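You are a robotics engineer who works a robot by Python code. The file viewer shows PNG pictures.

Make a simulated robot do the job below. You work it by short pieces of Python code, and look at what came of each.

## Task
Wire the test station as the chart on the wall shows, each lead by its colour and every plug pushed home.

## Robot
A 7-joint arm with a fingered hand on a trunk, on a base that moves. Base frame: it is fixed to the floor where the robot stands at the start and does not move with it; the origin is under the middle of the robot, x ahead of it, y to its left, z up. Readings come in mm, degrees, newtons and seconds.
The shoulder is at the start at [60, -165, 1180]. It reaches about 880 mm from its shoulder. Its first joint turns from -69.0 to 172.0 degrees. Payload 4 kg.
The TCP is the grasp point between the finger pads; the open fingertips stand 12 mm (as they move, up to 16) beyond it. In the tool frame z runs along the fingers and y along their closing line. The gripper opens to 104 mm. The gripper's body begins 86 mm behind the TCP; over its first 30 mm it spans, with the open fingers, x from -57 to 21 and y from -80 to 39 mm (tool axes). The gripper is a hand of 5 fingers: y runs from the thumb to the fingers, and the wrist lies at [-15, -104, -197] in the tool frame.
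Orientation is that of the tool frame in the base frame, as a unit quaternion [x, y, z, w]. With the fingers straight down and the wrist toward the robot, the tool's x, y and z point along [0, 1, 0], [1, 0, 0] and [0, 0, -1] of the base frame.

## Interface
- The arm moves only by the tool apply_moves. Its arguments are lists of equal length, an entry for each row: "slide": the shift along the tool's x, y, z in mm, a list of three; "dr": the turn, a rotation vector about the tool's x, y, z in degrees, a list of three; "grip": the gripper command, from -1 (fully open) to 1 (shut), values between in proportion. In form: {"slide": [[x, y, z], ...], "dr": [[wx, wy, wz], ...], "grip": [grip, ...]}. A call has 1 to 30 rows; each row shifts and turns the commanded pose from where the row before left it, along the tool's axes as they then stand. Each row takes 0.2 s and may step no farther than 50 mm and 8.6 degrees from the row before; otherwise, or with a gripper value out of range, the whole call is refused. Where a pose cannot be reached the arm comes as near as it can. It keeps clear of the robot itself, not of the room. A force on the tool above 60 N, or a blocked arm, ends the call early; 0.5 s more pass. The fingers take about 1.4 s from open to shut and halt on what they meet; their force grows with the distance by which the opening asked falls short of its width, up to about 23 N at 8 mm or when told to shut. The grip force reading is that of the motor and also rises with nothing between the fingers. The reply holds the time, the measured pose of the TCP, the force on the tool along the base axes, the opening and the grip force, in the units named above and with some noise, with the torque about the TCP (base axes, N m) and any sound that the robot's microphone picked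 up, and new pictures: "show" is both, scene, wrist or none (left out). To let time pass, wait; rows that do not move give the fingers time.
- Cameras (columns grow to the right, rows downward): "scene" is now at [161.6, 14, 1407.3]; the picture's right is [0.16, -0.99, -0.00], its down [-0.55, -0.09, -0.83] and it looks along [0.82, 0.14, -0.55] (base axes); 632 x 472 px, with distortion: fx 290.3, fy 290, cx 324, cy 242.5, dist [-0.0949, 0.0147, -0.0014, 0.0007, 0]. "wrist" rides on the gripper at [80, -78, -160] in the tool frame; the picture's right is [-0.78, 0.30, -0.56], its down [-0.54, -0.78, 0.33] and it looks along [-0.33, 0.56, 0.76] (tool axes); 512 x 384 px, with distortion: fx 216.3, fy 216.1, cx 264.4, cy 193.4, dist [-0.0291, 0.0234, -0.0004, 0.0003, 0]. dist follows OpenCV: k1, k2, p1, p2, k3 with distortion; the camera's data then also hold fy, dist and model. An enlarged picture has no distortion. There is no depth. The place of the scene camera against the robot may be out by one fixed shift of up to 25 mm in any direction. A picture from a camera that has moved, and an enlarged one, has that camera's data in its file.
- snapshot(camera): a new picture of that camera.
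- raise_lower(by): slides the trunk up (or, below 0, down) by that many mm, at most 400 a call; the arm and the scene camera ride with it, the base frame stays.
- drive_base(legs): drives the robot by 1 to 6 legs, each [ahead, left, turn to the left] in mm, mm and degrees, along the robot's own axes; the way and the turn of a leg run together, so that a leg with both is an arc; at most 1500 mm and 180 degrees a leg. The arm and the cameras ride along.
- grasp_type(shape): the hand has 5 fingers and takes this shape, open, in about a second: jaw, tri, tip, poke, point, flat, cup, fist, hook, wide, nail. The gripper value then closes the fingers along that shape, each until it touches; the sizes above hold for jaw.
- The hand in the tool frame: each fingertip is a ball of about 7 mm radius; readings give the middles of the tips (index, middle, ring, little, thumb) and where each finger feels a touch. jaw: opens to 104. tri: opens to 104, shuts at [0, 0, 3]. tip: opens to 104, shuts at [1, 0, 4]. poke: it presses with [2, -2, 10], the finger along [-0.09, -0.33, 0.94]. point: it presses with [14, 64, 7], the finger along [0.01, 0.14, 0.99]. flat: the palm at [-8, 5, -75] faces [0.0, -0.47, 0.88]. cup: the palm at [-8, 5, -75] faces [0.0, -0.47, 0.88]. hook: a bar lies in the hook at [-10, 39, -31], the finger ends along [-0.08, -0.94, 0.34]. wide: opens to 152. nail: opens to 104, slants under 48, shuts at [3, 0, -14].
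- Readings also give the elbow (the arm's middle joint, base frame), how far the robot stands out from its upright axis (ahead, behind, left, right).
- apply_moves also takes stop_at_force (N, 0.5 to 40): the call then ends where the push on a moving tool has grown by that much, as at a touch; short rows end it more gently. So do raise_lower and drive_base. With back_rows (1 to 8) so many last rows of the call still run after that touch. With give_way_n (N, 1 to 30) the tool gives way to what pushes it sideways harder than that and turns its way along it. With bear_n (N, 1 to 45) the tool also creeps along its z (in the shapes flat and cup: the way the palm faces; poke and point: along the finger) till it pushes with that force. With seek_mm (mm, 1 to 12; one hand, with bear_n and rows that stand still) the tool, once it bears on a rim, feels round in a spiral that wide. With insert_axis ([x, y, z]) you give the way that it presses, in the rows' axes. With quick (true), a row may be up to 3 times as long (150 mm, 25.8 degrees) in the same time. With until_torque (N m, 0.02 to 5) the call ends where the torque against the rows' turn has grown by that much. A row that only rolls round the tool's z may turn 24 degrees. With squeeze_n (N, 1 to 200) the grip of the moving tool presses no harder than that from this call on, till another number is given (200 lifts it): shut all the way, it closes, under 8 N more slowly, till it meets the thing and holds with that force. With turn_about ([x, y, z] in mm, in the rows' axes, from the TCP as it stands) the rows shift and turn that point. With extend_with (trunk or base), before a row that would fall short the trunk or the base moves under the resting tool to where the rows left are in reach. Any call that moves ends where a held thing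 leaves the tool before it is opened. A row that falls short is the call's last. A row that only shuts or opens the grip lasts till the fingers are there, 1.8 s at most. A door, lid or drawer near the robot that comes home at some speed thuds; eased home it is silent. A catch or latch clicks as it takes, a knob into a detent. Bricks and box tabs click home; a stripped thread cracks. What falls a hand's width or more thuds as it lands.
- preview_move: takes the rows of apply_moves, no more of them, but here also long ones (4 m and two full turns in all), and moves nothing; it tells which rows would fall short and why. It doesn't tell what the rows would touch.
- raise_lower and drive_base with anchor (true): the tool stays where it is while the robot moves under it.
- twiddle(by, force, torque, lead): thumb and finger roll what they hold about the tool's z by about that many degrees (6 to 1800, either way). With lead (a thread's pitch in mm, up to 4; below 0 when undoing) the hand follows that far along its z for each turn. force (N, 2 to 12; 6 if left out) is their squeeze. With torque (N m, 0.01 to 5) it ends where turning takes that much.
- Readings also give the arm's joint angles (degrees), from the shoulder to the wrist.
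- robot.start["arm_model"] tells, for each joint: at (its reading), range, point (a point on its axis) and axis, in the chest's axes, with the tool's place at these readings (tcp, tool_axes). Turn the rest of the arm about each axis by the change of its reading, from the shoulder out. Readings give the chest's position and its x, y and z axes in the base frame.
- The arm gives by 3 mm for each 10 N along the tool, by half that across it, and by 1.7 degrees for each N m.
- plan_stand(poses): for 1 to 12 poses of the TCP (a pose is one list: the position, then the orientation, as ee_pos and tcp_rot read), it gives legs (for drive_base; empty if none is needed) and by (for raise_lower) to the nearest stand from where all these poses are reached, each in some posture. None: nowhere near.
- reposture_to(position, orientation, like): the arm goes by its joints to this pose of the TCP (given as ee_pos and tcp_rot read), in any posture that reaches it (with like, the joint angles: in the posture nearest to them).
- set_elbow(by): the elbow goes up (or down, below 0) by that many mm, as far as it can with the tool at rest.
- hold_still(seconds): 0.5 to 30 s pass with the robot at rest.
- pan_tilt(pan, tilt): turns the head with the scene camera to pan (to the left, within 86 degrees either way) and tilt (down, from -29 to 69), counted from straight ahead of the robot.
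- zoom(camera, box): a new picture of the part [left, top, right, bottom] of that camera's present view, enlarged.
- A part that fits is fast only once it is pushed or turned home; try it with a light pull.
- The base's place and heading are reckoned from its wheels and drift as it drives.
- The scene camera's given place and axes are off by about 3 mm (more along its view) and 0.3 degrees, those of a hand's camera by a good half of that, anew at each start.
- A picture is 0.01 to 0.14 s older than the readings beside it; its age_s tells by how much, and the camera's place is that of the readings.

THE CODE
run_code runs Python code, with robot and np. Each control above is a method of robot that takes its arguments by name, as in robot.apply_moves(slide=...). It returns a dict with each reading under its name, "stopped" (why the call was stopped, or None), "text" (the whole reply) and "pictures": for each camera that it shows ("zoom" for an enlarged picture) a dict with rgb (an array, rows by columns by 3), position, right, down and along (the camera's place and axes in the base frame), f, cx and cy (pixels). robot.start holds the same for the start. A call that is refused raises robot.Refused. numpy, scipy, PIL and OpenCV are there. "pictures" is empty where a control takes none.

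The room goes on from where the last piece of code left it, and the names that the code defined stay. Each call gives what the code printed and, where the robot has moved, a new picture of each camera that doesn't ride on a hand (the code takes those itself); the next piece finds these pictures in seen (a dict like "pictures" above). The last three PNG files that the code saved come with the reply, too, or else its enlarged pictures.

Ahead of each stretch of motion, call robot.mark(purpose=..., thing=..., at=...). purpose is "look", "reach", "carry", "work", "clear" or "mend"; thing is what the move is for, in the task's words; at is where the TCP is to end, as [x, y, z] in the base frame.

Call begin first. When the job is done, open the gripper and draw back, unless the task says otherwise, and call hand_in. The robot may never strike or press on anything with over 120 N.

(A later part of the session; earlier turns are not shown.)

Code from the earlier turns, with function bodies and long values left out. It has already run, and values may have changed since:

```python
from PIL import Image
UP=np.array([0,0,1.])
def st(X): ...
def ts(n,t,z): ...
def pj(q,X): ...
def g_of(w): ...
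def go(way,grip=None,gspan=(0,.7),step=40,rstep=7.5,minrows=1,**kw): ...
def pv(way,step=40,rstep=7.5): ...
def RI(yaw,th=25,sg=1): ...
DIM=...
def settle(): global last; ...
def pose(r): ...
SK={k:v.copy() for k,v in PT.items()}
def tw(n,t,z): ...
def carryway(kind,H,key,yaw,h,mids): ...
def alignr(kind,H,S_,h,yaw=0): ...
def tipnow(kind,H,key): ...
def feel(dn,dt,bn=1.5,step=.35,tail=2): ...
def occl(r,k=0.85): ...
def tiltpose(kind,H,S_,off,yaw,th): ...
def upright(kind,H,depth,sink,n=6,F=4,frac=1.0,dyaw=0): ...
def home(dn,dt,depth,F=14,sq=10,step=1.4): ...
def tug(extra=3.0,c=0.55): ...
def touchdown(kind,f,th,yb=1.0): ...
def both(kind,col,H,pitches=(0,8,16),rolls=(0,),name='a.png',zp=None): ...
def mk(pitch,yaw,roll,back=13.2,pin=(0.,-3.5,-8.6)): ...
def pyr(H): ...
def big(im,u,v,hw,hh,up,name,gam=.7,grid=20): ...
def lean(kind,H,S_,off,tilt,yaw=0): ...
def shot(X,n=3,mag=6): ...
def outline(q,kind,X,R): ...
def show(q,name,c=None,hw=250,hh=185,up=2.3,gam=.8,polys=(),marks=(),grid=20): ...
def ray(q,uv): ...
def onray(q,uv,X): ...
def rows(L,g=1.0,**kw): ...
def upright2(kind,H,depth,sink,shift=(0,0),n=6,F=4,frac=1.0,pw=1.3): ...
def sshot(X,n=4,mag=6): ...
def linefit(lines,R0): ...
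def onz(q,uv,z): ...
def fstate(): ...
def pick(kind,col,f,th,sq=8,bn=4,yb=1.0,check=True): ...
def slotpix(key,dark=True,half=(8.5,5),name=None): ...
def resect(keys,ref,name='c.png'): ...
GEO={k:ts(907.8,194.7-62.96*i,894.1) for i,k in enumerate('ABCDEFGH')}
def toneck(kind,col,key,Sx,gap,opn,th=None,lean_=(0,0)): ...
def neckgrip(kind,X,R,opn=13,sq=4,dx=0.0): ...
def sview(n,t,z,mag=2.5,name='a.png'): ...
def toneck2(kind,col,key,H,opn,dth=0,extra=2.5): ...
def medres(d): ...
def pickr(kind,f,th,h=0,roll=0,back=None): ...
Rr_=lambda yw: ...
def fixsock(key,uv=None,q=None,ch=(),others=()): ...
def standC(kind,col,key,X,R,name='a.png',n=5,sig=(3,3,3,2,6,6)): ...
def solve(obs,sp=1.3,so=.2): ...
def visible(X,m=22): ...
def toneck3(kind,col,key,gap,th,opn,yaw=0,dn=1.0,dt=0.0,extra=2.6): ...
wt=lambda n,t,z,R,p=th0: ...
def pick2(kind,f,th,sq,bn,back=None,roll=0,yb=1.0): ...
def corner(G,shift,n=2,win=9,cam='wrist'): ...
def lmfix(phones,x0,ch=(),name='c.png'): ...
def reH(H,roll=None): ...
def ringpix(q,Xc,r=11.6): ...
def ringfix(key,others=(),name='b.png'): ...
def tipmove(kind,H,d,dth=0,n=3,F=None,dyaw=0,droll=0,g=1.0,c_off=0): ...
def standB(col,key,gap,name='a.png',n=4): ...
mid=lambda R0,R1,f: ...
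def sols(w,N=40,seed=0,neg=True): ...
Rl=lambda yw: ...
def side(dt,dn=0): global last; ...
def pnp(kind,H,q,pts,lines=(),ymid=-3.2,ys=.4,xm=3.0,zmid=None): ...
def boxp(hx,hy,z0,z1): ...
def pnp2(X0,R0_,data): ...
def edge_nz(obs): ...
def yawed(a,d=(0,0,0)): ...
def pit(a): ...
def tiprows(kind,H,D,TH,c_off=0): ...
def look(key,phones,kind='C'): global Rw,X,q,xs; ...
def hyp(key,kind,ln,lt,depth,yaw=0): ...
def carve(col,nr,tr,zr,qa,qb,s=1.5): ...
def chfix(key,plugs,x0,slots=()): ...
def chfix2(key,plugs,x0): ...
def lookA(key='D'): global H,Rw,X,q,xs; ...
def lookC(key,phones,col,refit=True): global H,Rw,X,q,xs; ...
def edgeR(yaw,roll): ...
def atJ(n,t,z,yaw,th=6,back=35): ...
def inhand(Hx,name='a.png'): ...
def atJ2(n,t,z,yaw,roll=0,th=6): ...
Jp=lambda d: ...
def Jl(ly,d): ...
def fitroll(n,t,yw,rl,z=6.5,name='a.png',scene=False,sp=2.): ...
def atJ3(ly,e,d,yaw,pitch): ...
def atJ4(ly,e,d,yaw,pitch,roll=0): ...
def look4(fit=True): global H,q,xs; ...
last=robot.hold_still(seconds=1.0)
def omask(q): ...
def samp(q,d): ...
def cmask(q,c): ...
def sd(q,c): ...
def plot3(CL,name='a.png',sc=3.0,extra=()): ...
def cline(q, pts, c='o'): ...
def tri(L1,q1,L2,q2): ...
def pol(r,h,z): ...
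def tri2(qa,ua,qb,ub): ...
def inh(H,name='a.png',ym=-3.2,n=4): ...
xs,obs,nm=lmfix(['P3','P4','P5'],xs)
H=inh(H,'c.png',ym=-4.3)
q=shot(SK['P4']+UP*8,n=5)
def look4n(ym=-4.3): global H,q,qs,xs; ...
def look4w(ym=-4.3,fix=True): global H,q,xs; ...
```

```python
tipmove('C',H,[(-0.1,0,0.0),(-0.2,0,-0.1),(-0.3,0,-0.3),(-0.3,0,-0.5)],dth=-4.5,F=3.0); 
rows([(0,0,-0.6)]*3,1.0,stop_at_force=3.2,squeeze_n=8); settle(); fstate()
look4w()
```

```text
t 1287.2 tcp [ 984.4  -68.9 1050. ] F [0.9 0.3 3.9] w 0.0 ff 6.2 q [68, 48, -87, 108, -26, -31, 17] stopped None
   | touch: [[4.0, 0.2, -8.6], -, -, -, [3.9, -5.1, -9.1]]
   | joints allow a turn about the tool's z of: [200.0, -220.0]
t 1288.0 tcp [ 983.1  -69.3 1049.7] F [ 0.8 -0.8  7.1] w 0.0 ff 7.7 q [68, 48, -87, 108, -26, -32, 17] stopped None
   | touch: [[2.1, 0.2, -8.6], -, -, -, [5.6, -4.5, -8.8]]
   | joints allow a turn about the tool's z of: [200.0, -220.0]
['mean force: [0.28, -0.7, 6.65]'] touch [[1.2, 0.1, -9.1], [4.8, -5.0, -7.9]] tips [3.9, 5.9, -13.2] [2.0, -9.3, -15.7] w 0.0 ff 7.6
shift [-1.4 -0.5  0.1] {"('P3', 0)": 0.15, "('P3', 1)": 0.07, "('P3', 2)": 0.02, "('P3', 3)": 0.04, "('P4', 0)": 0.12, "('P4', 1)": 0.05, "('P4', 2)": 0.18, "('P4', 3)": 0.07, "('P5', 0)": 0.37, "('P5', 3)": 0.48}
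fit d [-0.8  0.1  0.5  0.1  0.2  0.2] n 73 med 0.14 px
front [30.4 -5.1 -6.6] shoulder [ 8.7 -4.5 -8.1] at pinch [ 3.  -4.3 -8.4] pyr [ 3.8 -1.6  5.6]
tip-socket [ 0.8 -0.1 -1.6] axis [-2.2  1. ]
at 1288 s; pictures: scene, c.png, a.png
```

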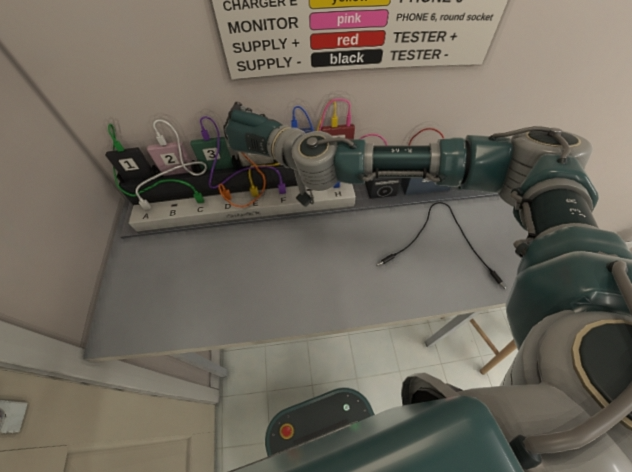

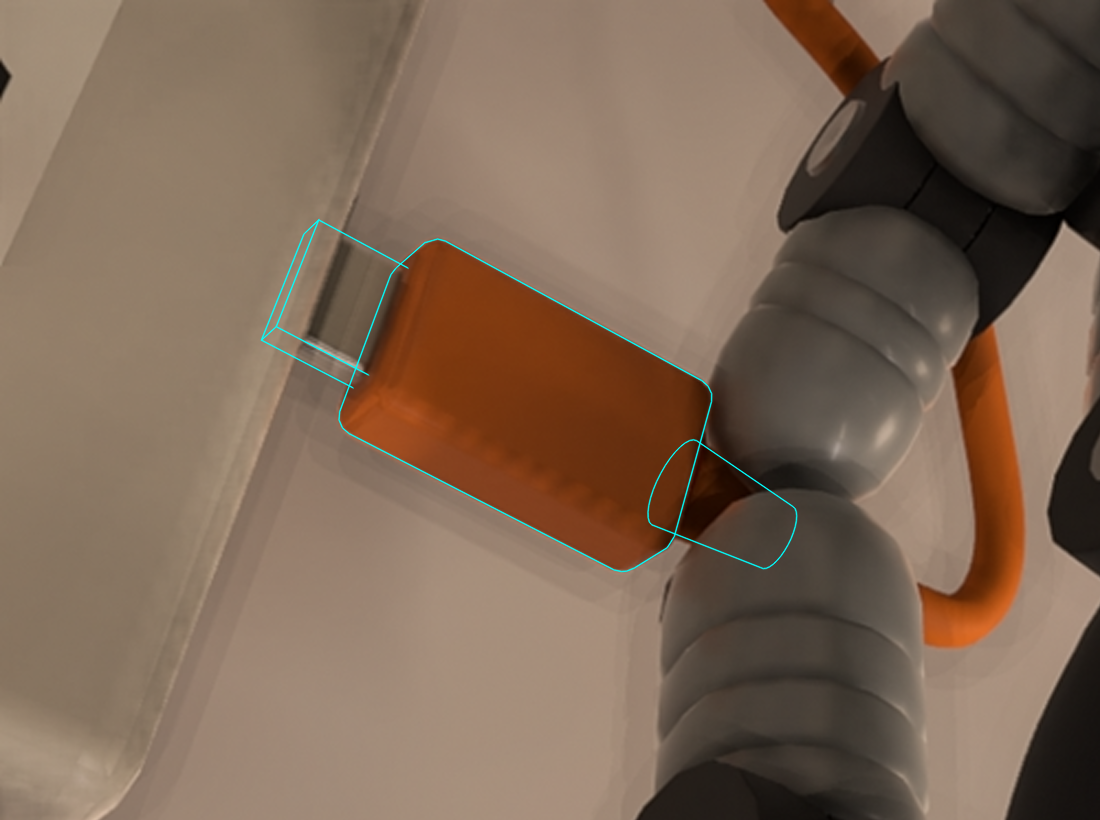

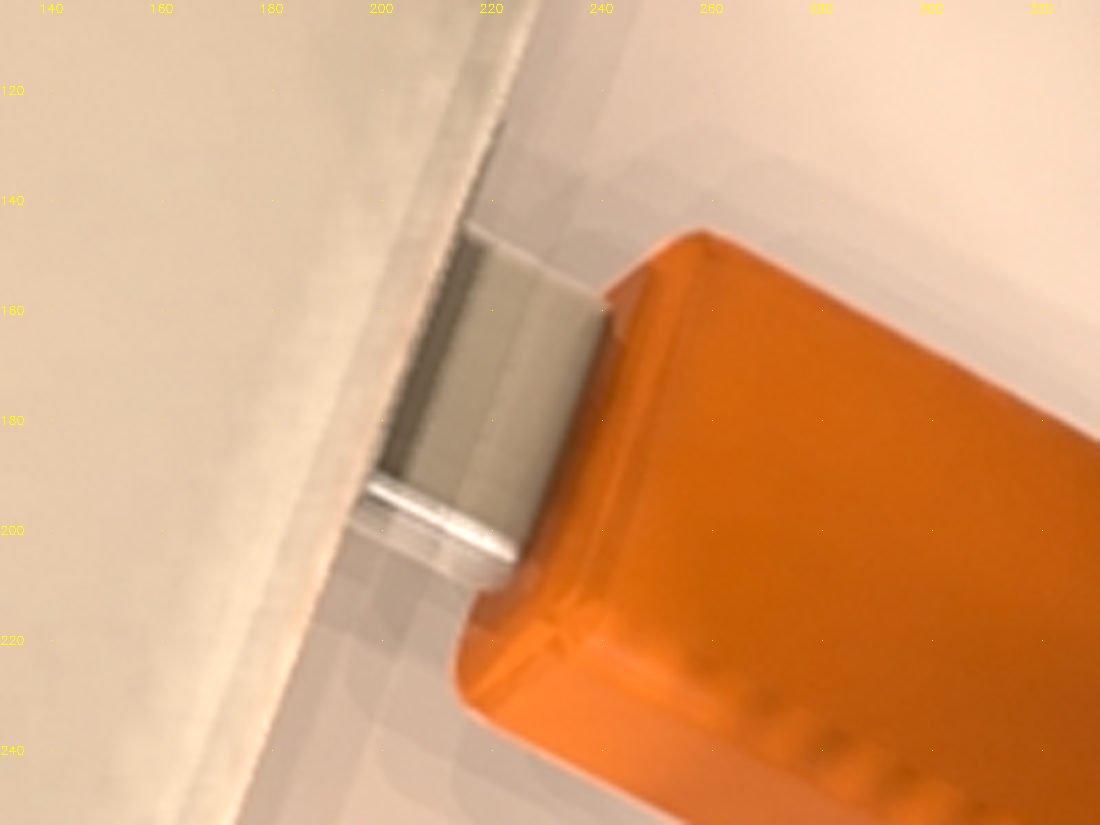

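```python
tipmove('C',H,[(0,0,0.15),(0,0,0.25),(0,0,0.3)],dth=7,F=4.0,c_off=33.8); settle(); fstate()
look4w()
```

```text
t 1289.7 tcp [ 984.4  -70.7 1049.1] F [ 0.7 -1.2  5.3] w 0.0 ff 8.0 q [74, 48, -91, 109, -13, -31, 14] stopped None
   | touch: [[1.7, 0.7, -8.9], -, -, -, [4.0, -4.8, -9.3]]
   | joints allow a turn about the tool's z of: [180.0, -230.0]
['mean force: [0.53, 0.16, 4.98]'] touch [[2.1, -0.1, -9.0], [3.6, -4.9, -8.9]] tips [3.9, 5.9, -13.2] [2.0, -9.3, -15.7] w 0.0 ff 8.1
shift [-0.7 -1.4  0.9] {"('P3', 0)": 0.2, "('P3', 1)": 0.18, "('P3', 2)": 0.05, "('P3', 3)": 0.1, "('P4', 0)": 0.14, "('P4', 1)": 0.09, "('P4', 2)": 0.05, "('P4', 3)": 0.05, "('P5', 0)": 0.28, "('P5', 2)": 0.47, "('P5', 3)": 0.4}
fit d [-0.   0.6  2.3  1.6 -5.4  1.4] n 75 med 0.17 px
front [30.2 -4.7 -4.2] shoulder [ 8.8 -4.4 -7.7] at pinch [ 3.  -4.3 -8.7] pyr [ 9.3 -0.8  7.1]
tip-socket [ 0.3 -0.2 -2. ] axis [-3.5  1.8]
at 1290 s; pictures: scene, c.png, a.png
```

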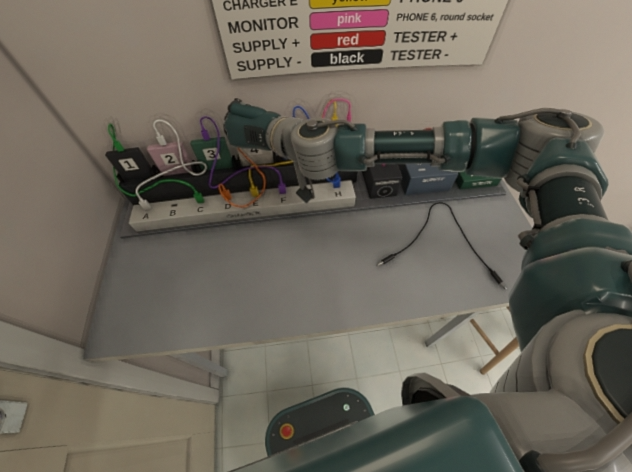

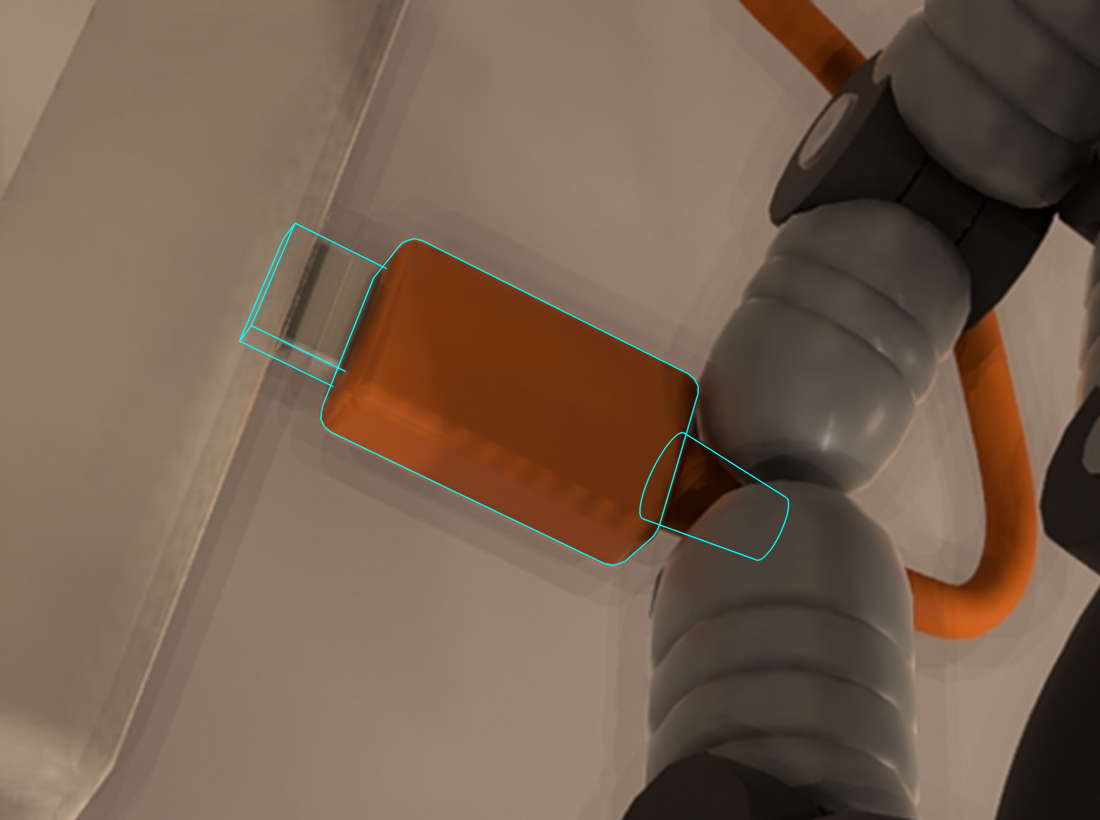

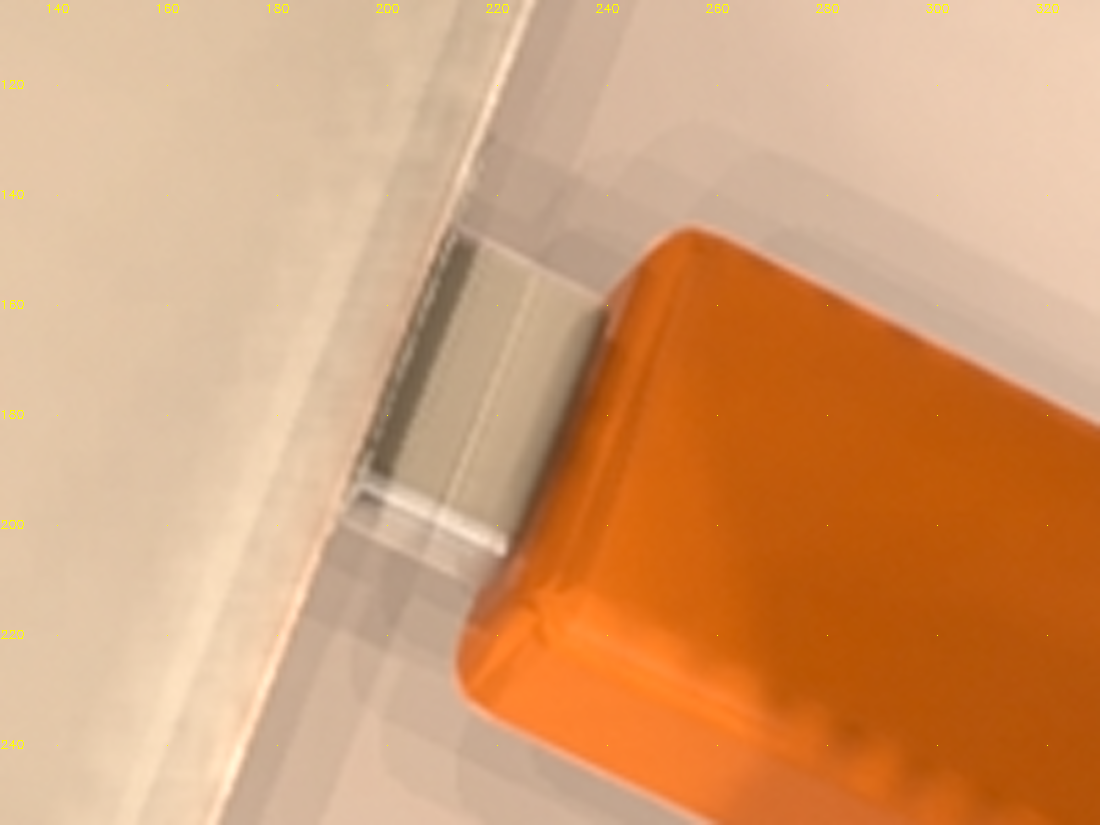

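```python
tipmove('C',H,[(-0.5,.3,0.0),(-1.0,.6,0.0),(-1.5,.9,-0.1)],dth=7,F=4.0,c_off=33.8); settle(); fstate()
look4w()
```

```text
t 1291.2 tcp [ 984.   -69.6 1046.1] F [ 1.3 -0.9  5.3] w 0.0 ff 7.8 q [81, 48, -96, 108, 0, -30, 11] stopped None
   | touch: [[3.5, 0.3, -8.2], -, -, -, [4.1, -4.9, -8.0]]
   | joints allow a turn about the tool's z of: [180.0, -220.0]
['mean force: [0.46, -0.6, 5.17]'] touch [[3.1, -0.2, -7.9], [5.1, -4.3, -7.7]] tips [3.9, 5.9, -13.2] [2.0, -9.3, -15.7] w 0.0 ff 8.2
shift [ 0.6 -1.5 -0.6] {"('P3', 0)": 0.26, "('P3', 1)": 0.19, "('P3', 2)": 0.13, "('P3', 3)": 0.18, "('P4', 0)": 0.03, "('P4', 1)": 0.06, "('P4', 2)": 0.16, "('P4', 3)": 0.07, "('P5', 0)": 0.33, "('P5', 2)": 0.52, "('P5', 3)": 0.44}
fit d [-0.8 -0.7  4.4  1.6 -8.7 -1.4] n 78 med 0.24 px
front [28.7 -5.9 -0.1] shoulder [ 8.1 -4.6 -6.7] at pinch [ 3.  -4.3 -8.4] pyr [17.7 -3.4  8.4]
tip-socket [-0.3 -0.5 -2.1] axis [-1.8 -0.6]
at 1292 s; pictures: scene, c.png, a.png
```

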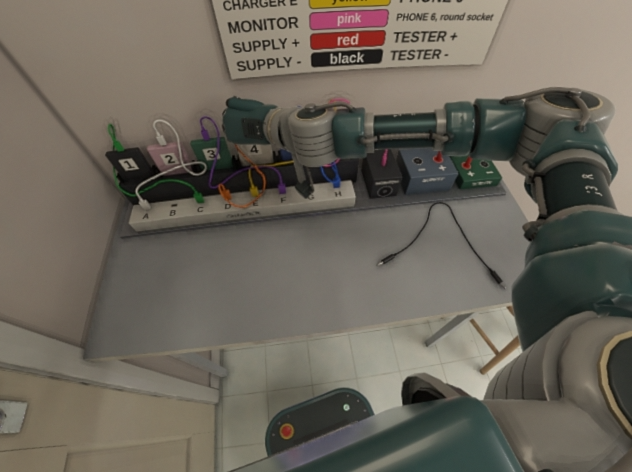

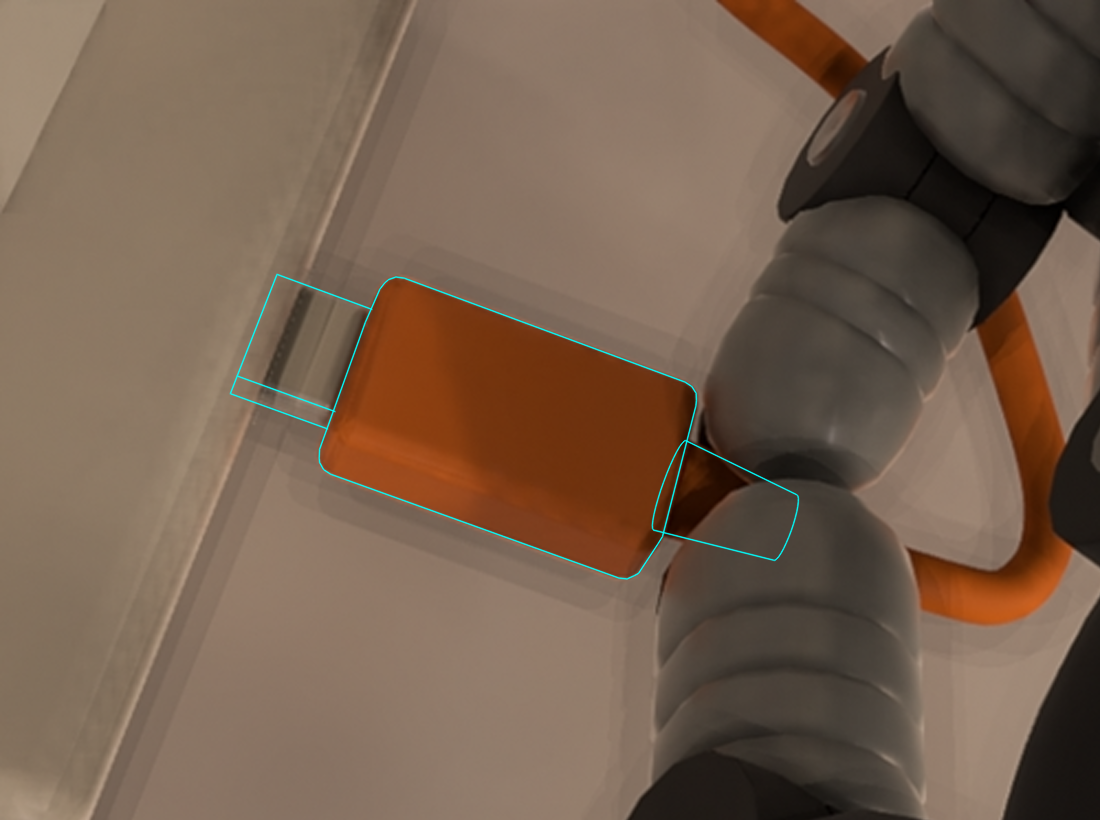

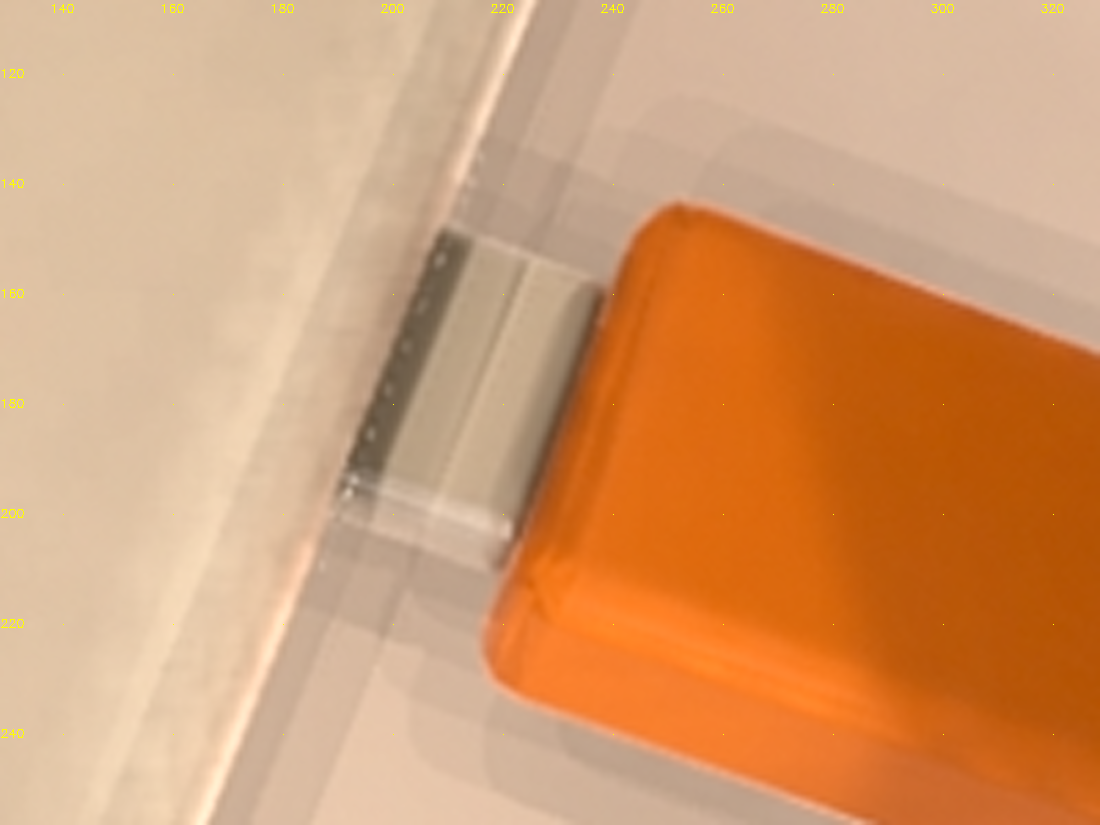

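```python
rows([(0,0,-0.7)]*4,1.0,stop_at_force=4.0); settle(); fstate()
look4w()
```

```text
t 1292.9 tcp [ 982.6  -67.8 1046.2] F [ 0.3 -1.1  7.6] w 0.0 ff 8.1 q [80, 48, -96, 108, -1, -30, 11] stopped None
   | touch: [[4.3, 0.9, -8.8], -, -, -, [5.1, -5.5, -8.3]]
   | joints allow a turn about the tool's z of: [180.0, -220.0]
['mean force: [-0.14, 0.09, 7.77]'] touch [[4.4, 1.6, -7.9], [4.4, -4.9, -7.9]] tips [3.9, 5.9, -13.2] [2.2, -10.4, -13.7] w 0.0 ff 8.3
shift [-0.8 -0.4  0.6] {"('P3', 0)": 0.17, "('P3', 1)": 0.14, "('P3', 2)": 0.06, "('P3', 3)": 0.11, "('P4', 0)": 0.01, "('P4', 1)": 0.07, "('P4', 2)": 0.07, "('P4', 3)": 0.05, "('P5', 0)": 0.19, "('P5', 3)": 0.26}
fit d [-0.6  0.   0.8 -0.  -1.1 -0.1] n 74 med 0.24 px
front [28.  -6.   0.4] shoulder [ 7.4 -4.6 -6.6] at pinch [ 3.  -4.3 -8.1] pyr [18.8 -3.6  8.3]
tip-socket [ 0.7  0.1 -2.6] axis [-0.7 -0.8]
at 1293 s; pictures: scene, c.png, a.png
```

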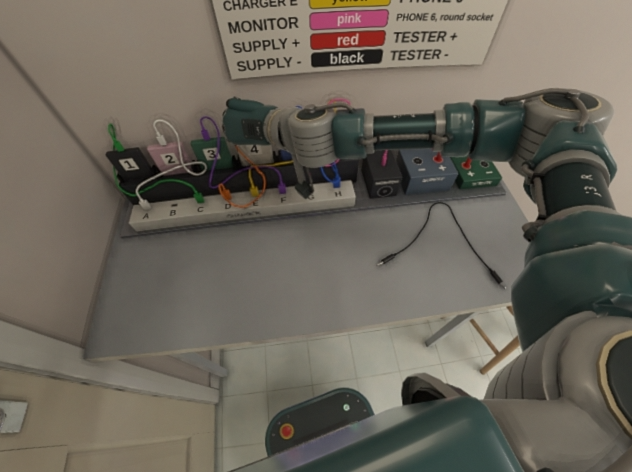

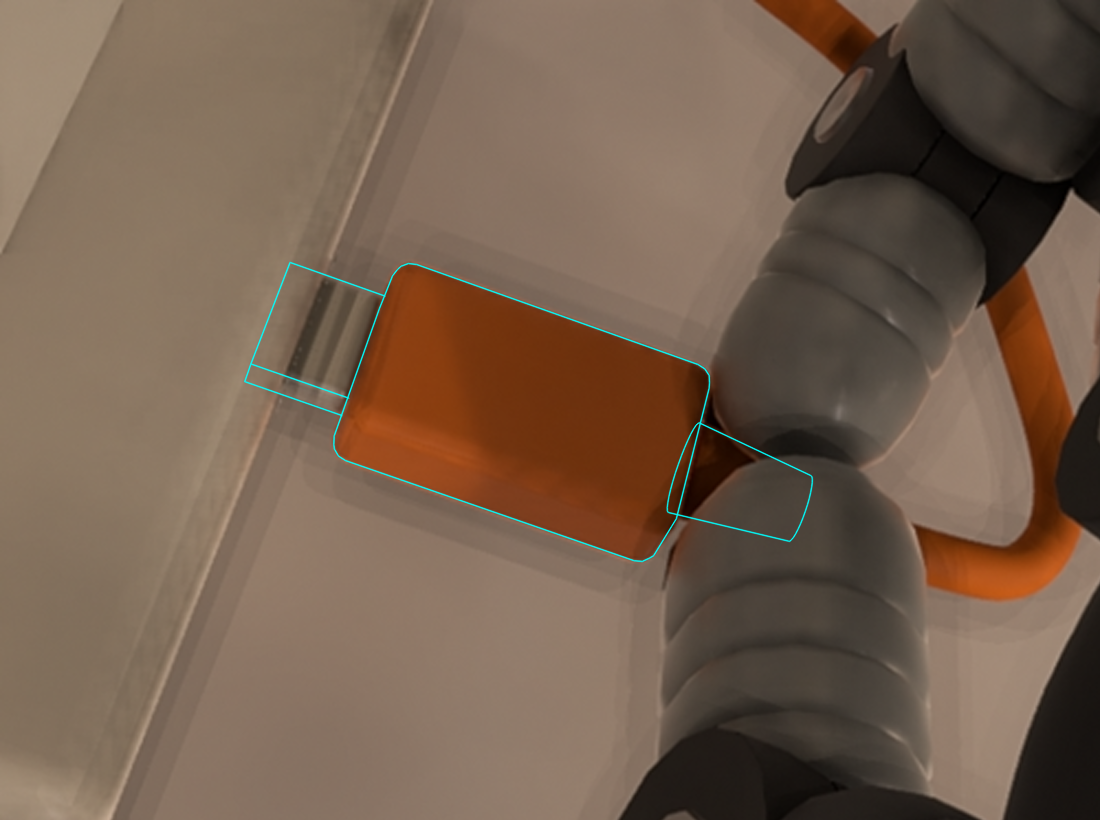

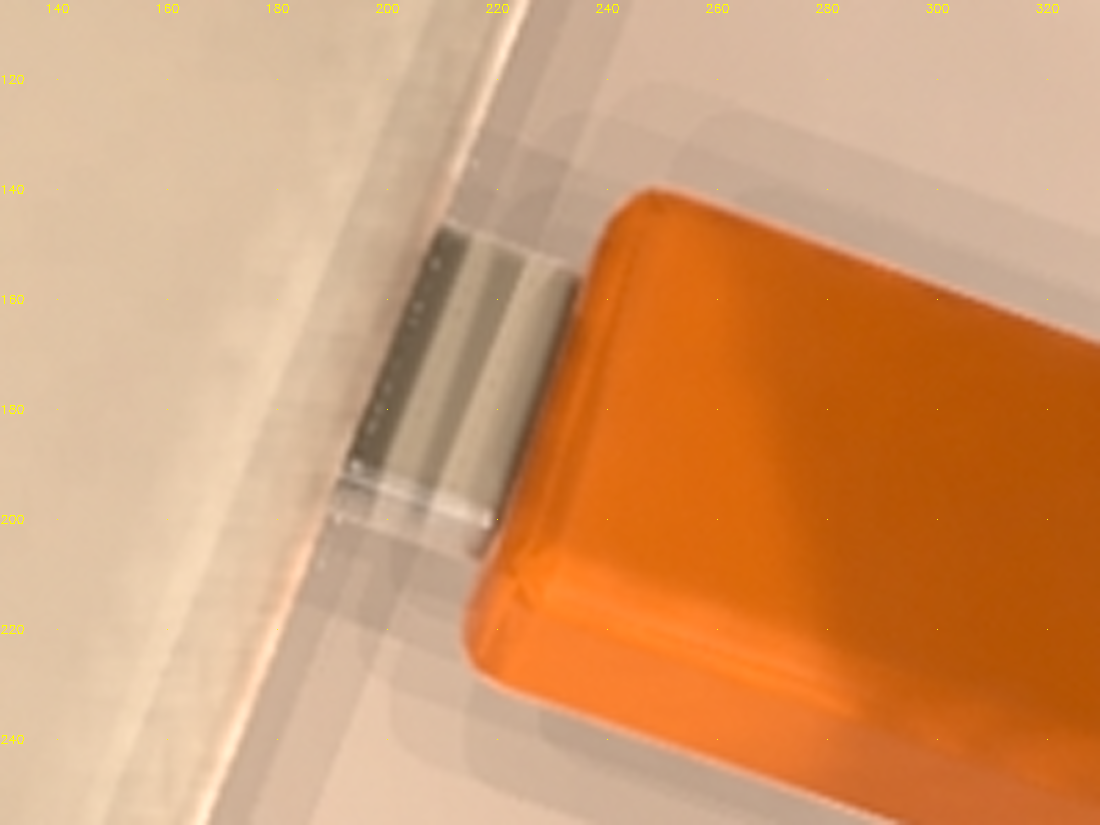

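```python
rows([(0,0,-0.8)]*5,1.0,stop_at_force=4.5); print(last['text'][:0]); t_=last['text']; print([l for l in t_.split('\n') if 'heard' in l or 'sound' in l]); settle(); fstate()
look4w()
```

```text
t 1294.6 tcp [ 982.6  -68.1 1042.1] F [-0.5 -0.1  8.1] w 0.0 ff 7.9 q [80, 48, -95, 108, -1, -30, 11] stopped None
   | touch: [[4.3, 1.0, -8.1], -, -, -, [4.8, -5.6, -7.4]]
   | joints allow a turn about the tool's z of: [180.0, -220.0]
   | heard: snap

['heard: snap']
['mean force: [-0.08, -0.47, 7.63]'] touch [[3.3, 0.7, -8.2], [5.2, -5.5, -7.9]] tips [3.9, 5.9, -13.2] [2.2, -10.4, -13.7] w 0.0 ff 7.3
shift [-0.7 -0.9  0.4] {"('P3', 0)": 0.1, "('P3', 1)": 0.1, "('P3', 2)": 0.04, "('P3', 3)": 0.06, "('P4', 0)": 0.05, "('P4', 1)": 0.08, "('P4', 2)": 0.08, "('P4', 3)": 0.08, "('P5', 0)": 0.33, "('P5', 3)": 0.39}
fit d [-0.1 -0.2  0.1 -0.1  0.  -0.5] n 75 med 0.25 px
front [27.9 -6.2  0.5] shoulder [ 7.4 -4.6 -6.5] at pinch [ 3.  -4.3 -7.9] pyr [18.7 -4.2  8.2]
tip-socket [ 0.5  0.1 -6.3] axis [-0.6 -1.4]
at 1295 s; pictures: scene, c.png, a.png
```

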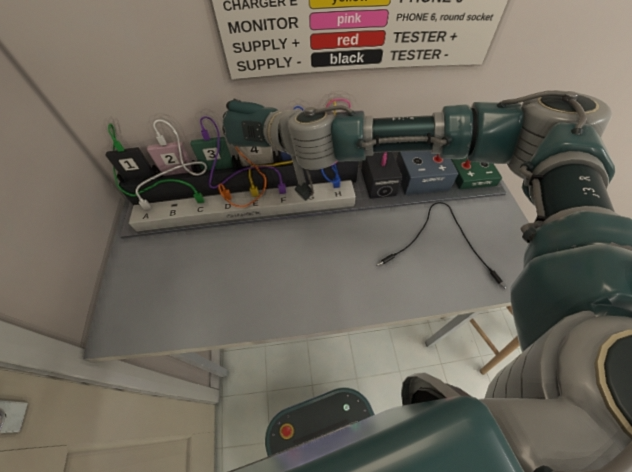

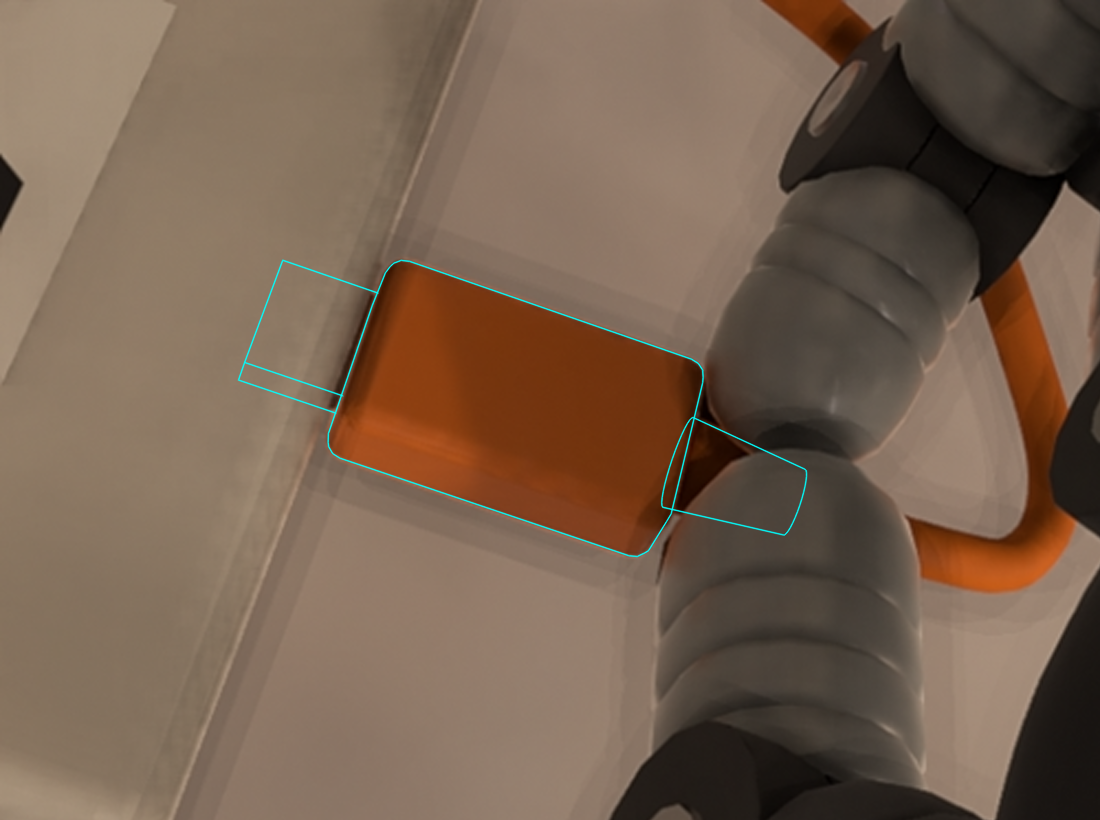

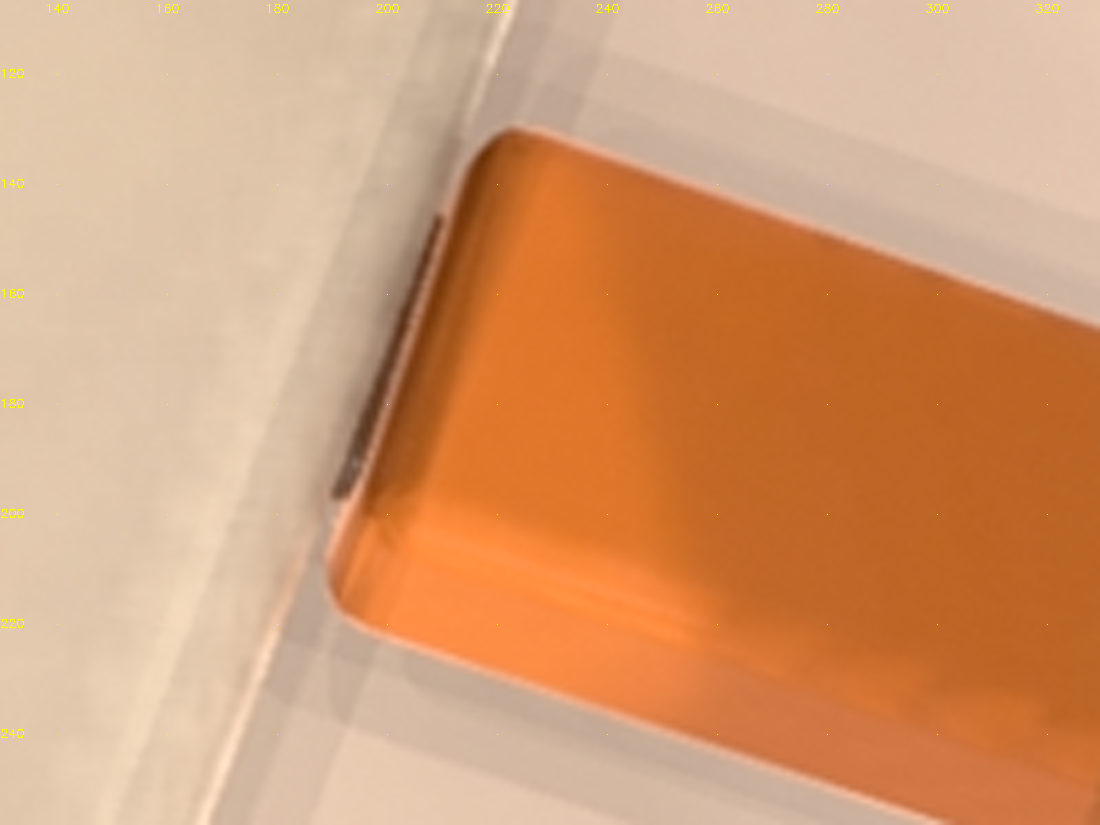

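```python
rows([(0,0,-0.7)]*3,1.0,stop_at_force=4.0); settle(); fstate()
q=shot(SK['P4']+UP*8,n=5); show(q,'b.png',c=pj(q,SK['P4']+UP*4),hw=100,hh=75,up=5.5,grid=20)
Fz=last['ft_force'][2]
rows([(0,0,1.2)]*5,1.0,stop_at_force=Fz+2.0); settle(); fstate()
q=shot(SK['P4']+UP*8,n=5); show(q,'a.png',c=pj(q,SK['P4']+UP*4),hw=100,hh=75,up=5.5,grid=20)
```

```text
t 1296.5 tcp [ 982.8  -67.7 1041.5] F [-0.6 -1.   3. ] w 0.0 ff 8.5 q [80, 48, -96, 108, -1, -30, 11] stopped stopped in row 3: the force on the tool changed by as much as was asked; the commanded pose now lies on the row's line, as far along as the tool got
   | touch: [[3.0, 0.8, -8.5], -, -, -, [5.2, -4.6, -8.5]]
   | joints allow a turn about the tool's z of: [180.0, -220.0]
   | stopped in row 3: the force on the tool changed by as much as was asked; the commanded pose now lies on the row's line, as far along as the tool got
['mean force: [-0.13, -0.49, 3.18]'] touch [[3.7, 0.7, -7.7], [4.7, -5.0, -8.4]] tips [3.9, 5.9, -13.2] [2.2, -10.4, -13.7] w 0.0 ff 8.3
t 1298.5 tcp [ 984.4  -67.2 1048.1] F [-0.6  1.   0.1] w 0.0 ff 7.6 q [81, 48, -96, 108, 0, -30, 10] stopped None
   | joints allow a turn about the tool's z of: [180.0, -220.0]
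['mean force: [-0.52, 0.25, 0.22]'] touch [] tips [4.2, 3.1, -13.2] [1.9, -8.2, -15.3] w 0.0 ff 6.3
at 1299 s; pictures: scene, b.png, a.png
```

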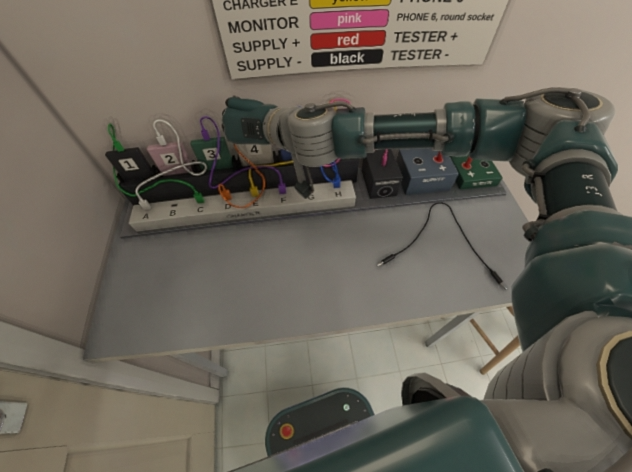

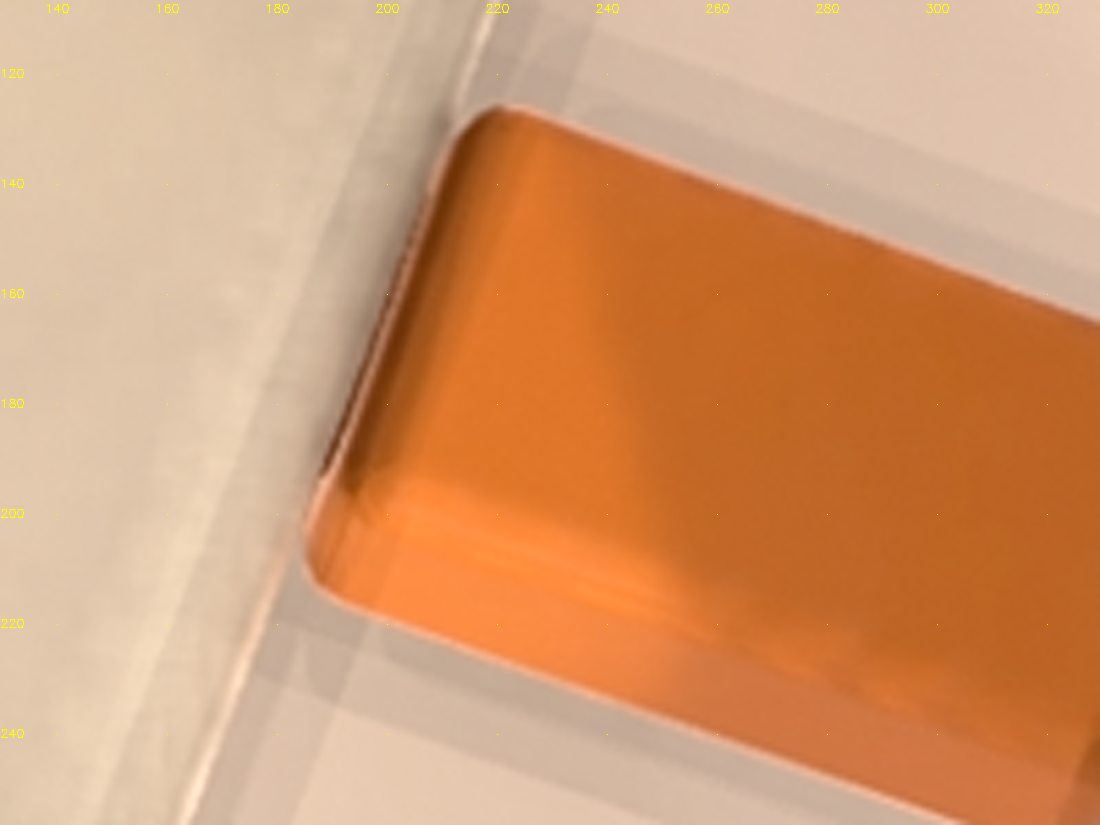

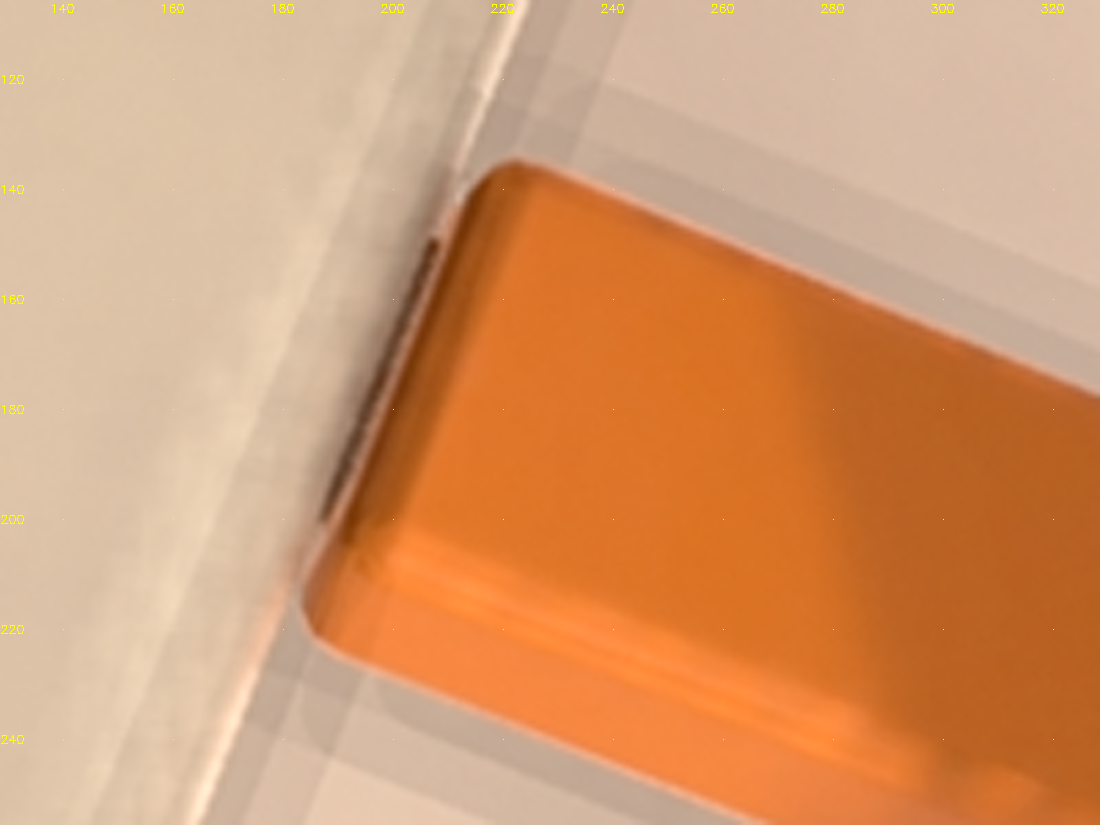

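```python
ims=[]
for k in ['P3','P4','P5']:
    S_=GEO[k]+xs; q=shot(S_+UP*4,n=6); show(q,'t.png',c=pj(q,S_+UP*3),hw=50,hh=60,up=4.0,grid=0); ims.append(np.array(Image.open('t.png')))
Image.fromarray(np.hstack(ims)).save('a.png')
P,R=pose(last); q=shot(P+R@np.array([0,-2,-10.]),3,3.5); show(q,'b.png',hw=250,hh=185,grid=0)
import os; os.remove('t.png')
```

```text
at 1299 s; pictures: a.png, b.png
```

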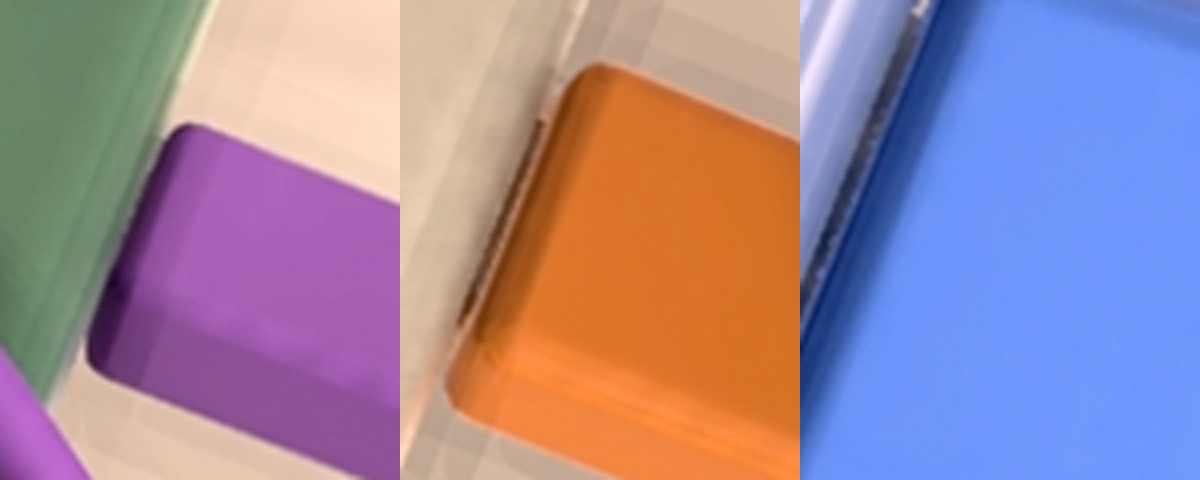

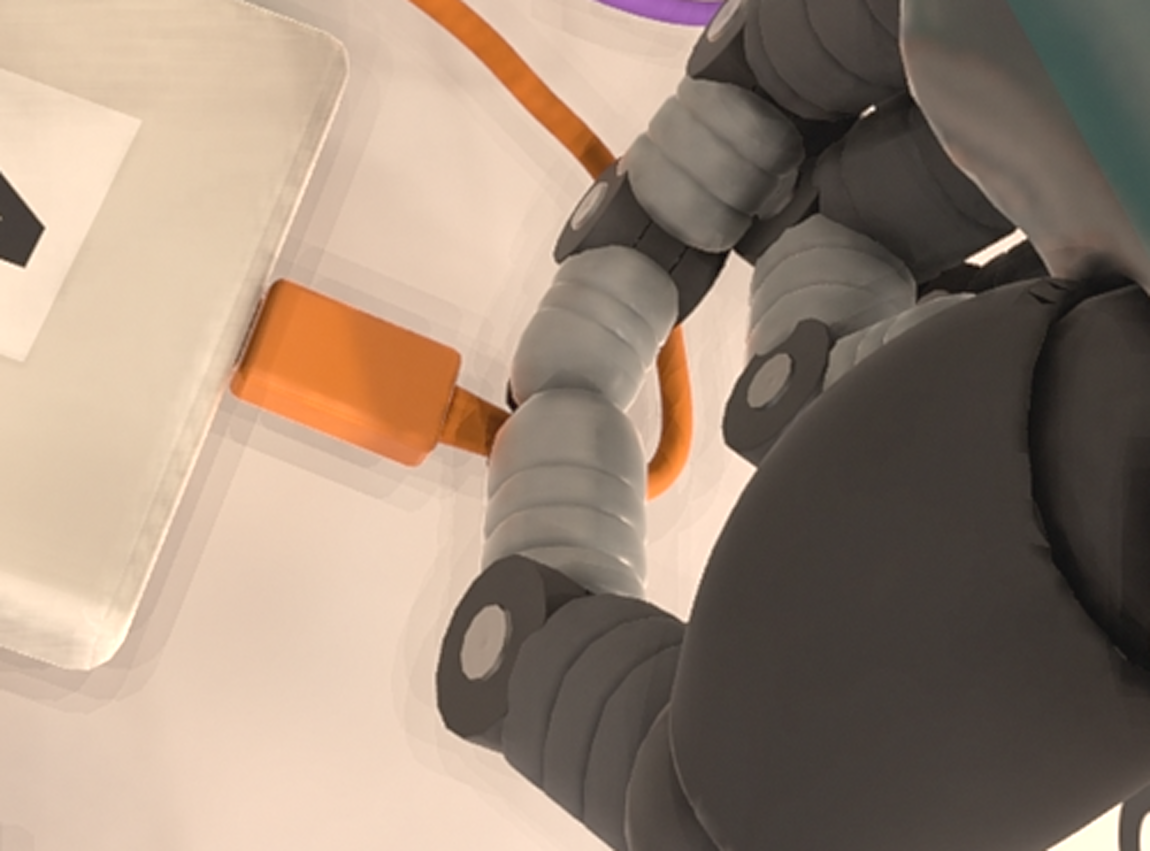

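```python
P,R=pose(last)
w=[(P-ts(22,0,0)+UP*2,R),(P-ts(75,5,0)+UP*2,RI(0,26))]
pv(w)
robot.mark(purpose='clear',thing='small orange plug',at=w[-1][0].tolist())
go(w,grip=g_of(18),gspan=(0,.8),step=18); fstate()
sview(930,-50,980,2.6,'a.png')
sview(800,-470,870,1.8,'b.png')
print({k:st(v).round(1) for k,v in SK.items()}); print(DIM['B'])
```

```text
2 rows: every row is in reach
fingertips at the last pose, as now bent (base frame): [[878.0, 182.0, 1053.0], [847.0, 168.0, 1083.0], [848.0, 166.0, 1101.0], [849.0, 165.0, 1114.0], [880.0, 171.0, 1056.0]]
t 1300.5 tcp [ 907.7  -75.  1049.3] F [-0.3 -0.9 -0.9] w 18.2 ff 0.0 q [85, 50, -98, 124, 11, -47, 7] stopped None
   | joints allow a turn about the tool's z of: [210.0, -230.0]
   rows 5 err [-0.5 -1.5 -0. ] [-0.4 -0.2  0.3]
[] touch [] tips [3.6, 15.9, -13.8] [2.3, -16.4, -15.0] w 18.2 ff 0.0
{'A': array([912. , 191.9, 894.3]), 'B': array([913.2, 128.1, 893.8]), 'C': array([907.2,  69.3, 893.8]), 'D': array([911.7,   3. , 894. ]), 'E': array([907.9, -57.5, 894.6]), 'F': array([ 908.1, -121.1,  896. ]), 'G': array([ 907.8, -183.1,  894.1]), 'H': array([ 908.5, -245.8,  893.9]), 'M': array([ 934.3, -360.8,  924.6]), 'P1': array([ 969.3,  204.8, 1015.4]), 'P2': array([ 972.5,  109.9, 1014.5]), 'P3': array([ 969.1,   20.1, 1015.6]), 'P4': array([ 973.4,  -73.8, 1015.3]), 'P5': array([ 969.7, -163.6, 1015. ]), 'P6': array([ 970.6, -247.1, 1015.4]), 'P6r': array([ 970.2, -277.5, 1015.6]), 'S+': array([ 942.8, -505.2,  920.2]), 'S-': array([ 944.1, -454.6,  920.6]), 'T+': array([ 943. , -594.3,  889.9]), 'T-': array([ 942.8, -645.1,  890.6]), 'bkt': array([ 617.9, -557. ,  856.7]), 'h1': array([ 615.5, -623.7,  905.4]), 'h2': array([ 614.6, -635.2,  905.6]), 't1': array([ 718.5, -179.1,  875.9]), 'yat': array([ 616.2, -628.5,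  856.6]), 'yct': array([ 623.1, -580.9,  854.3]), 'yct2': array([ 623.3, -575.3,  853.7])}
{'L': 27.8, 'W': 10.65, 'H': 10.65, 'l': 15.7, 'w': 3.95, 'h': 3.95}
at 1300 s; pictures: scene, a.png, b.png
```

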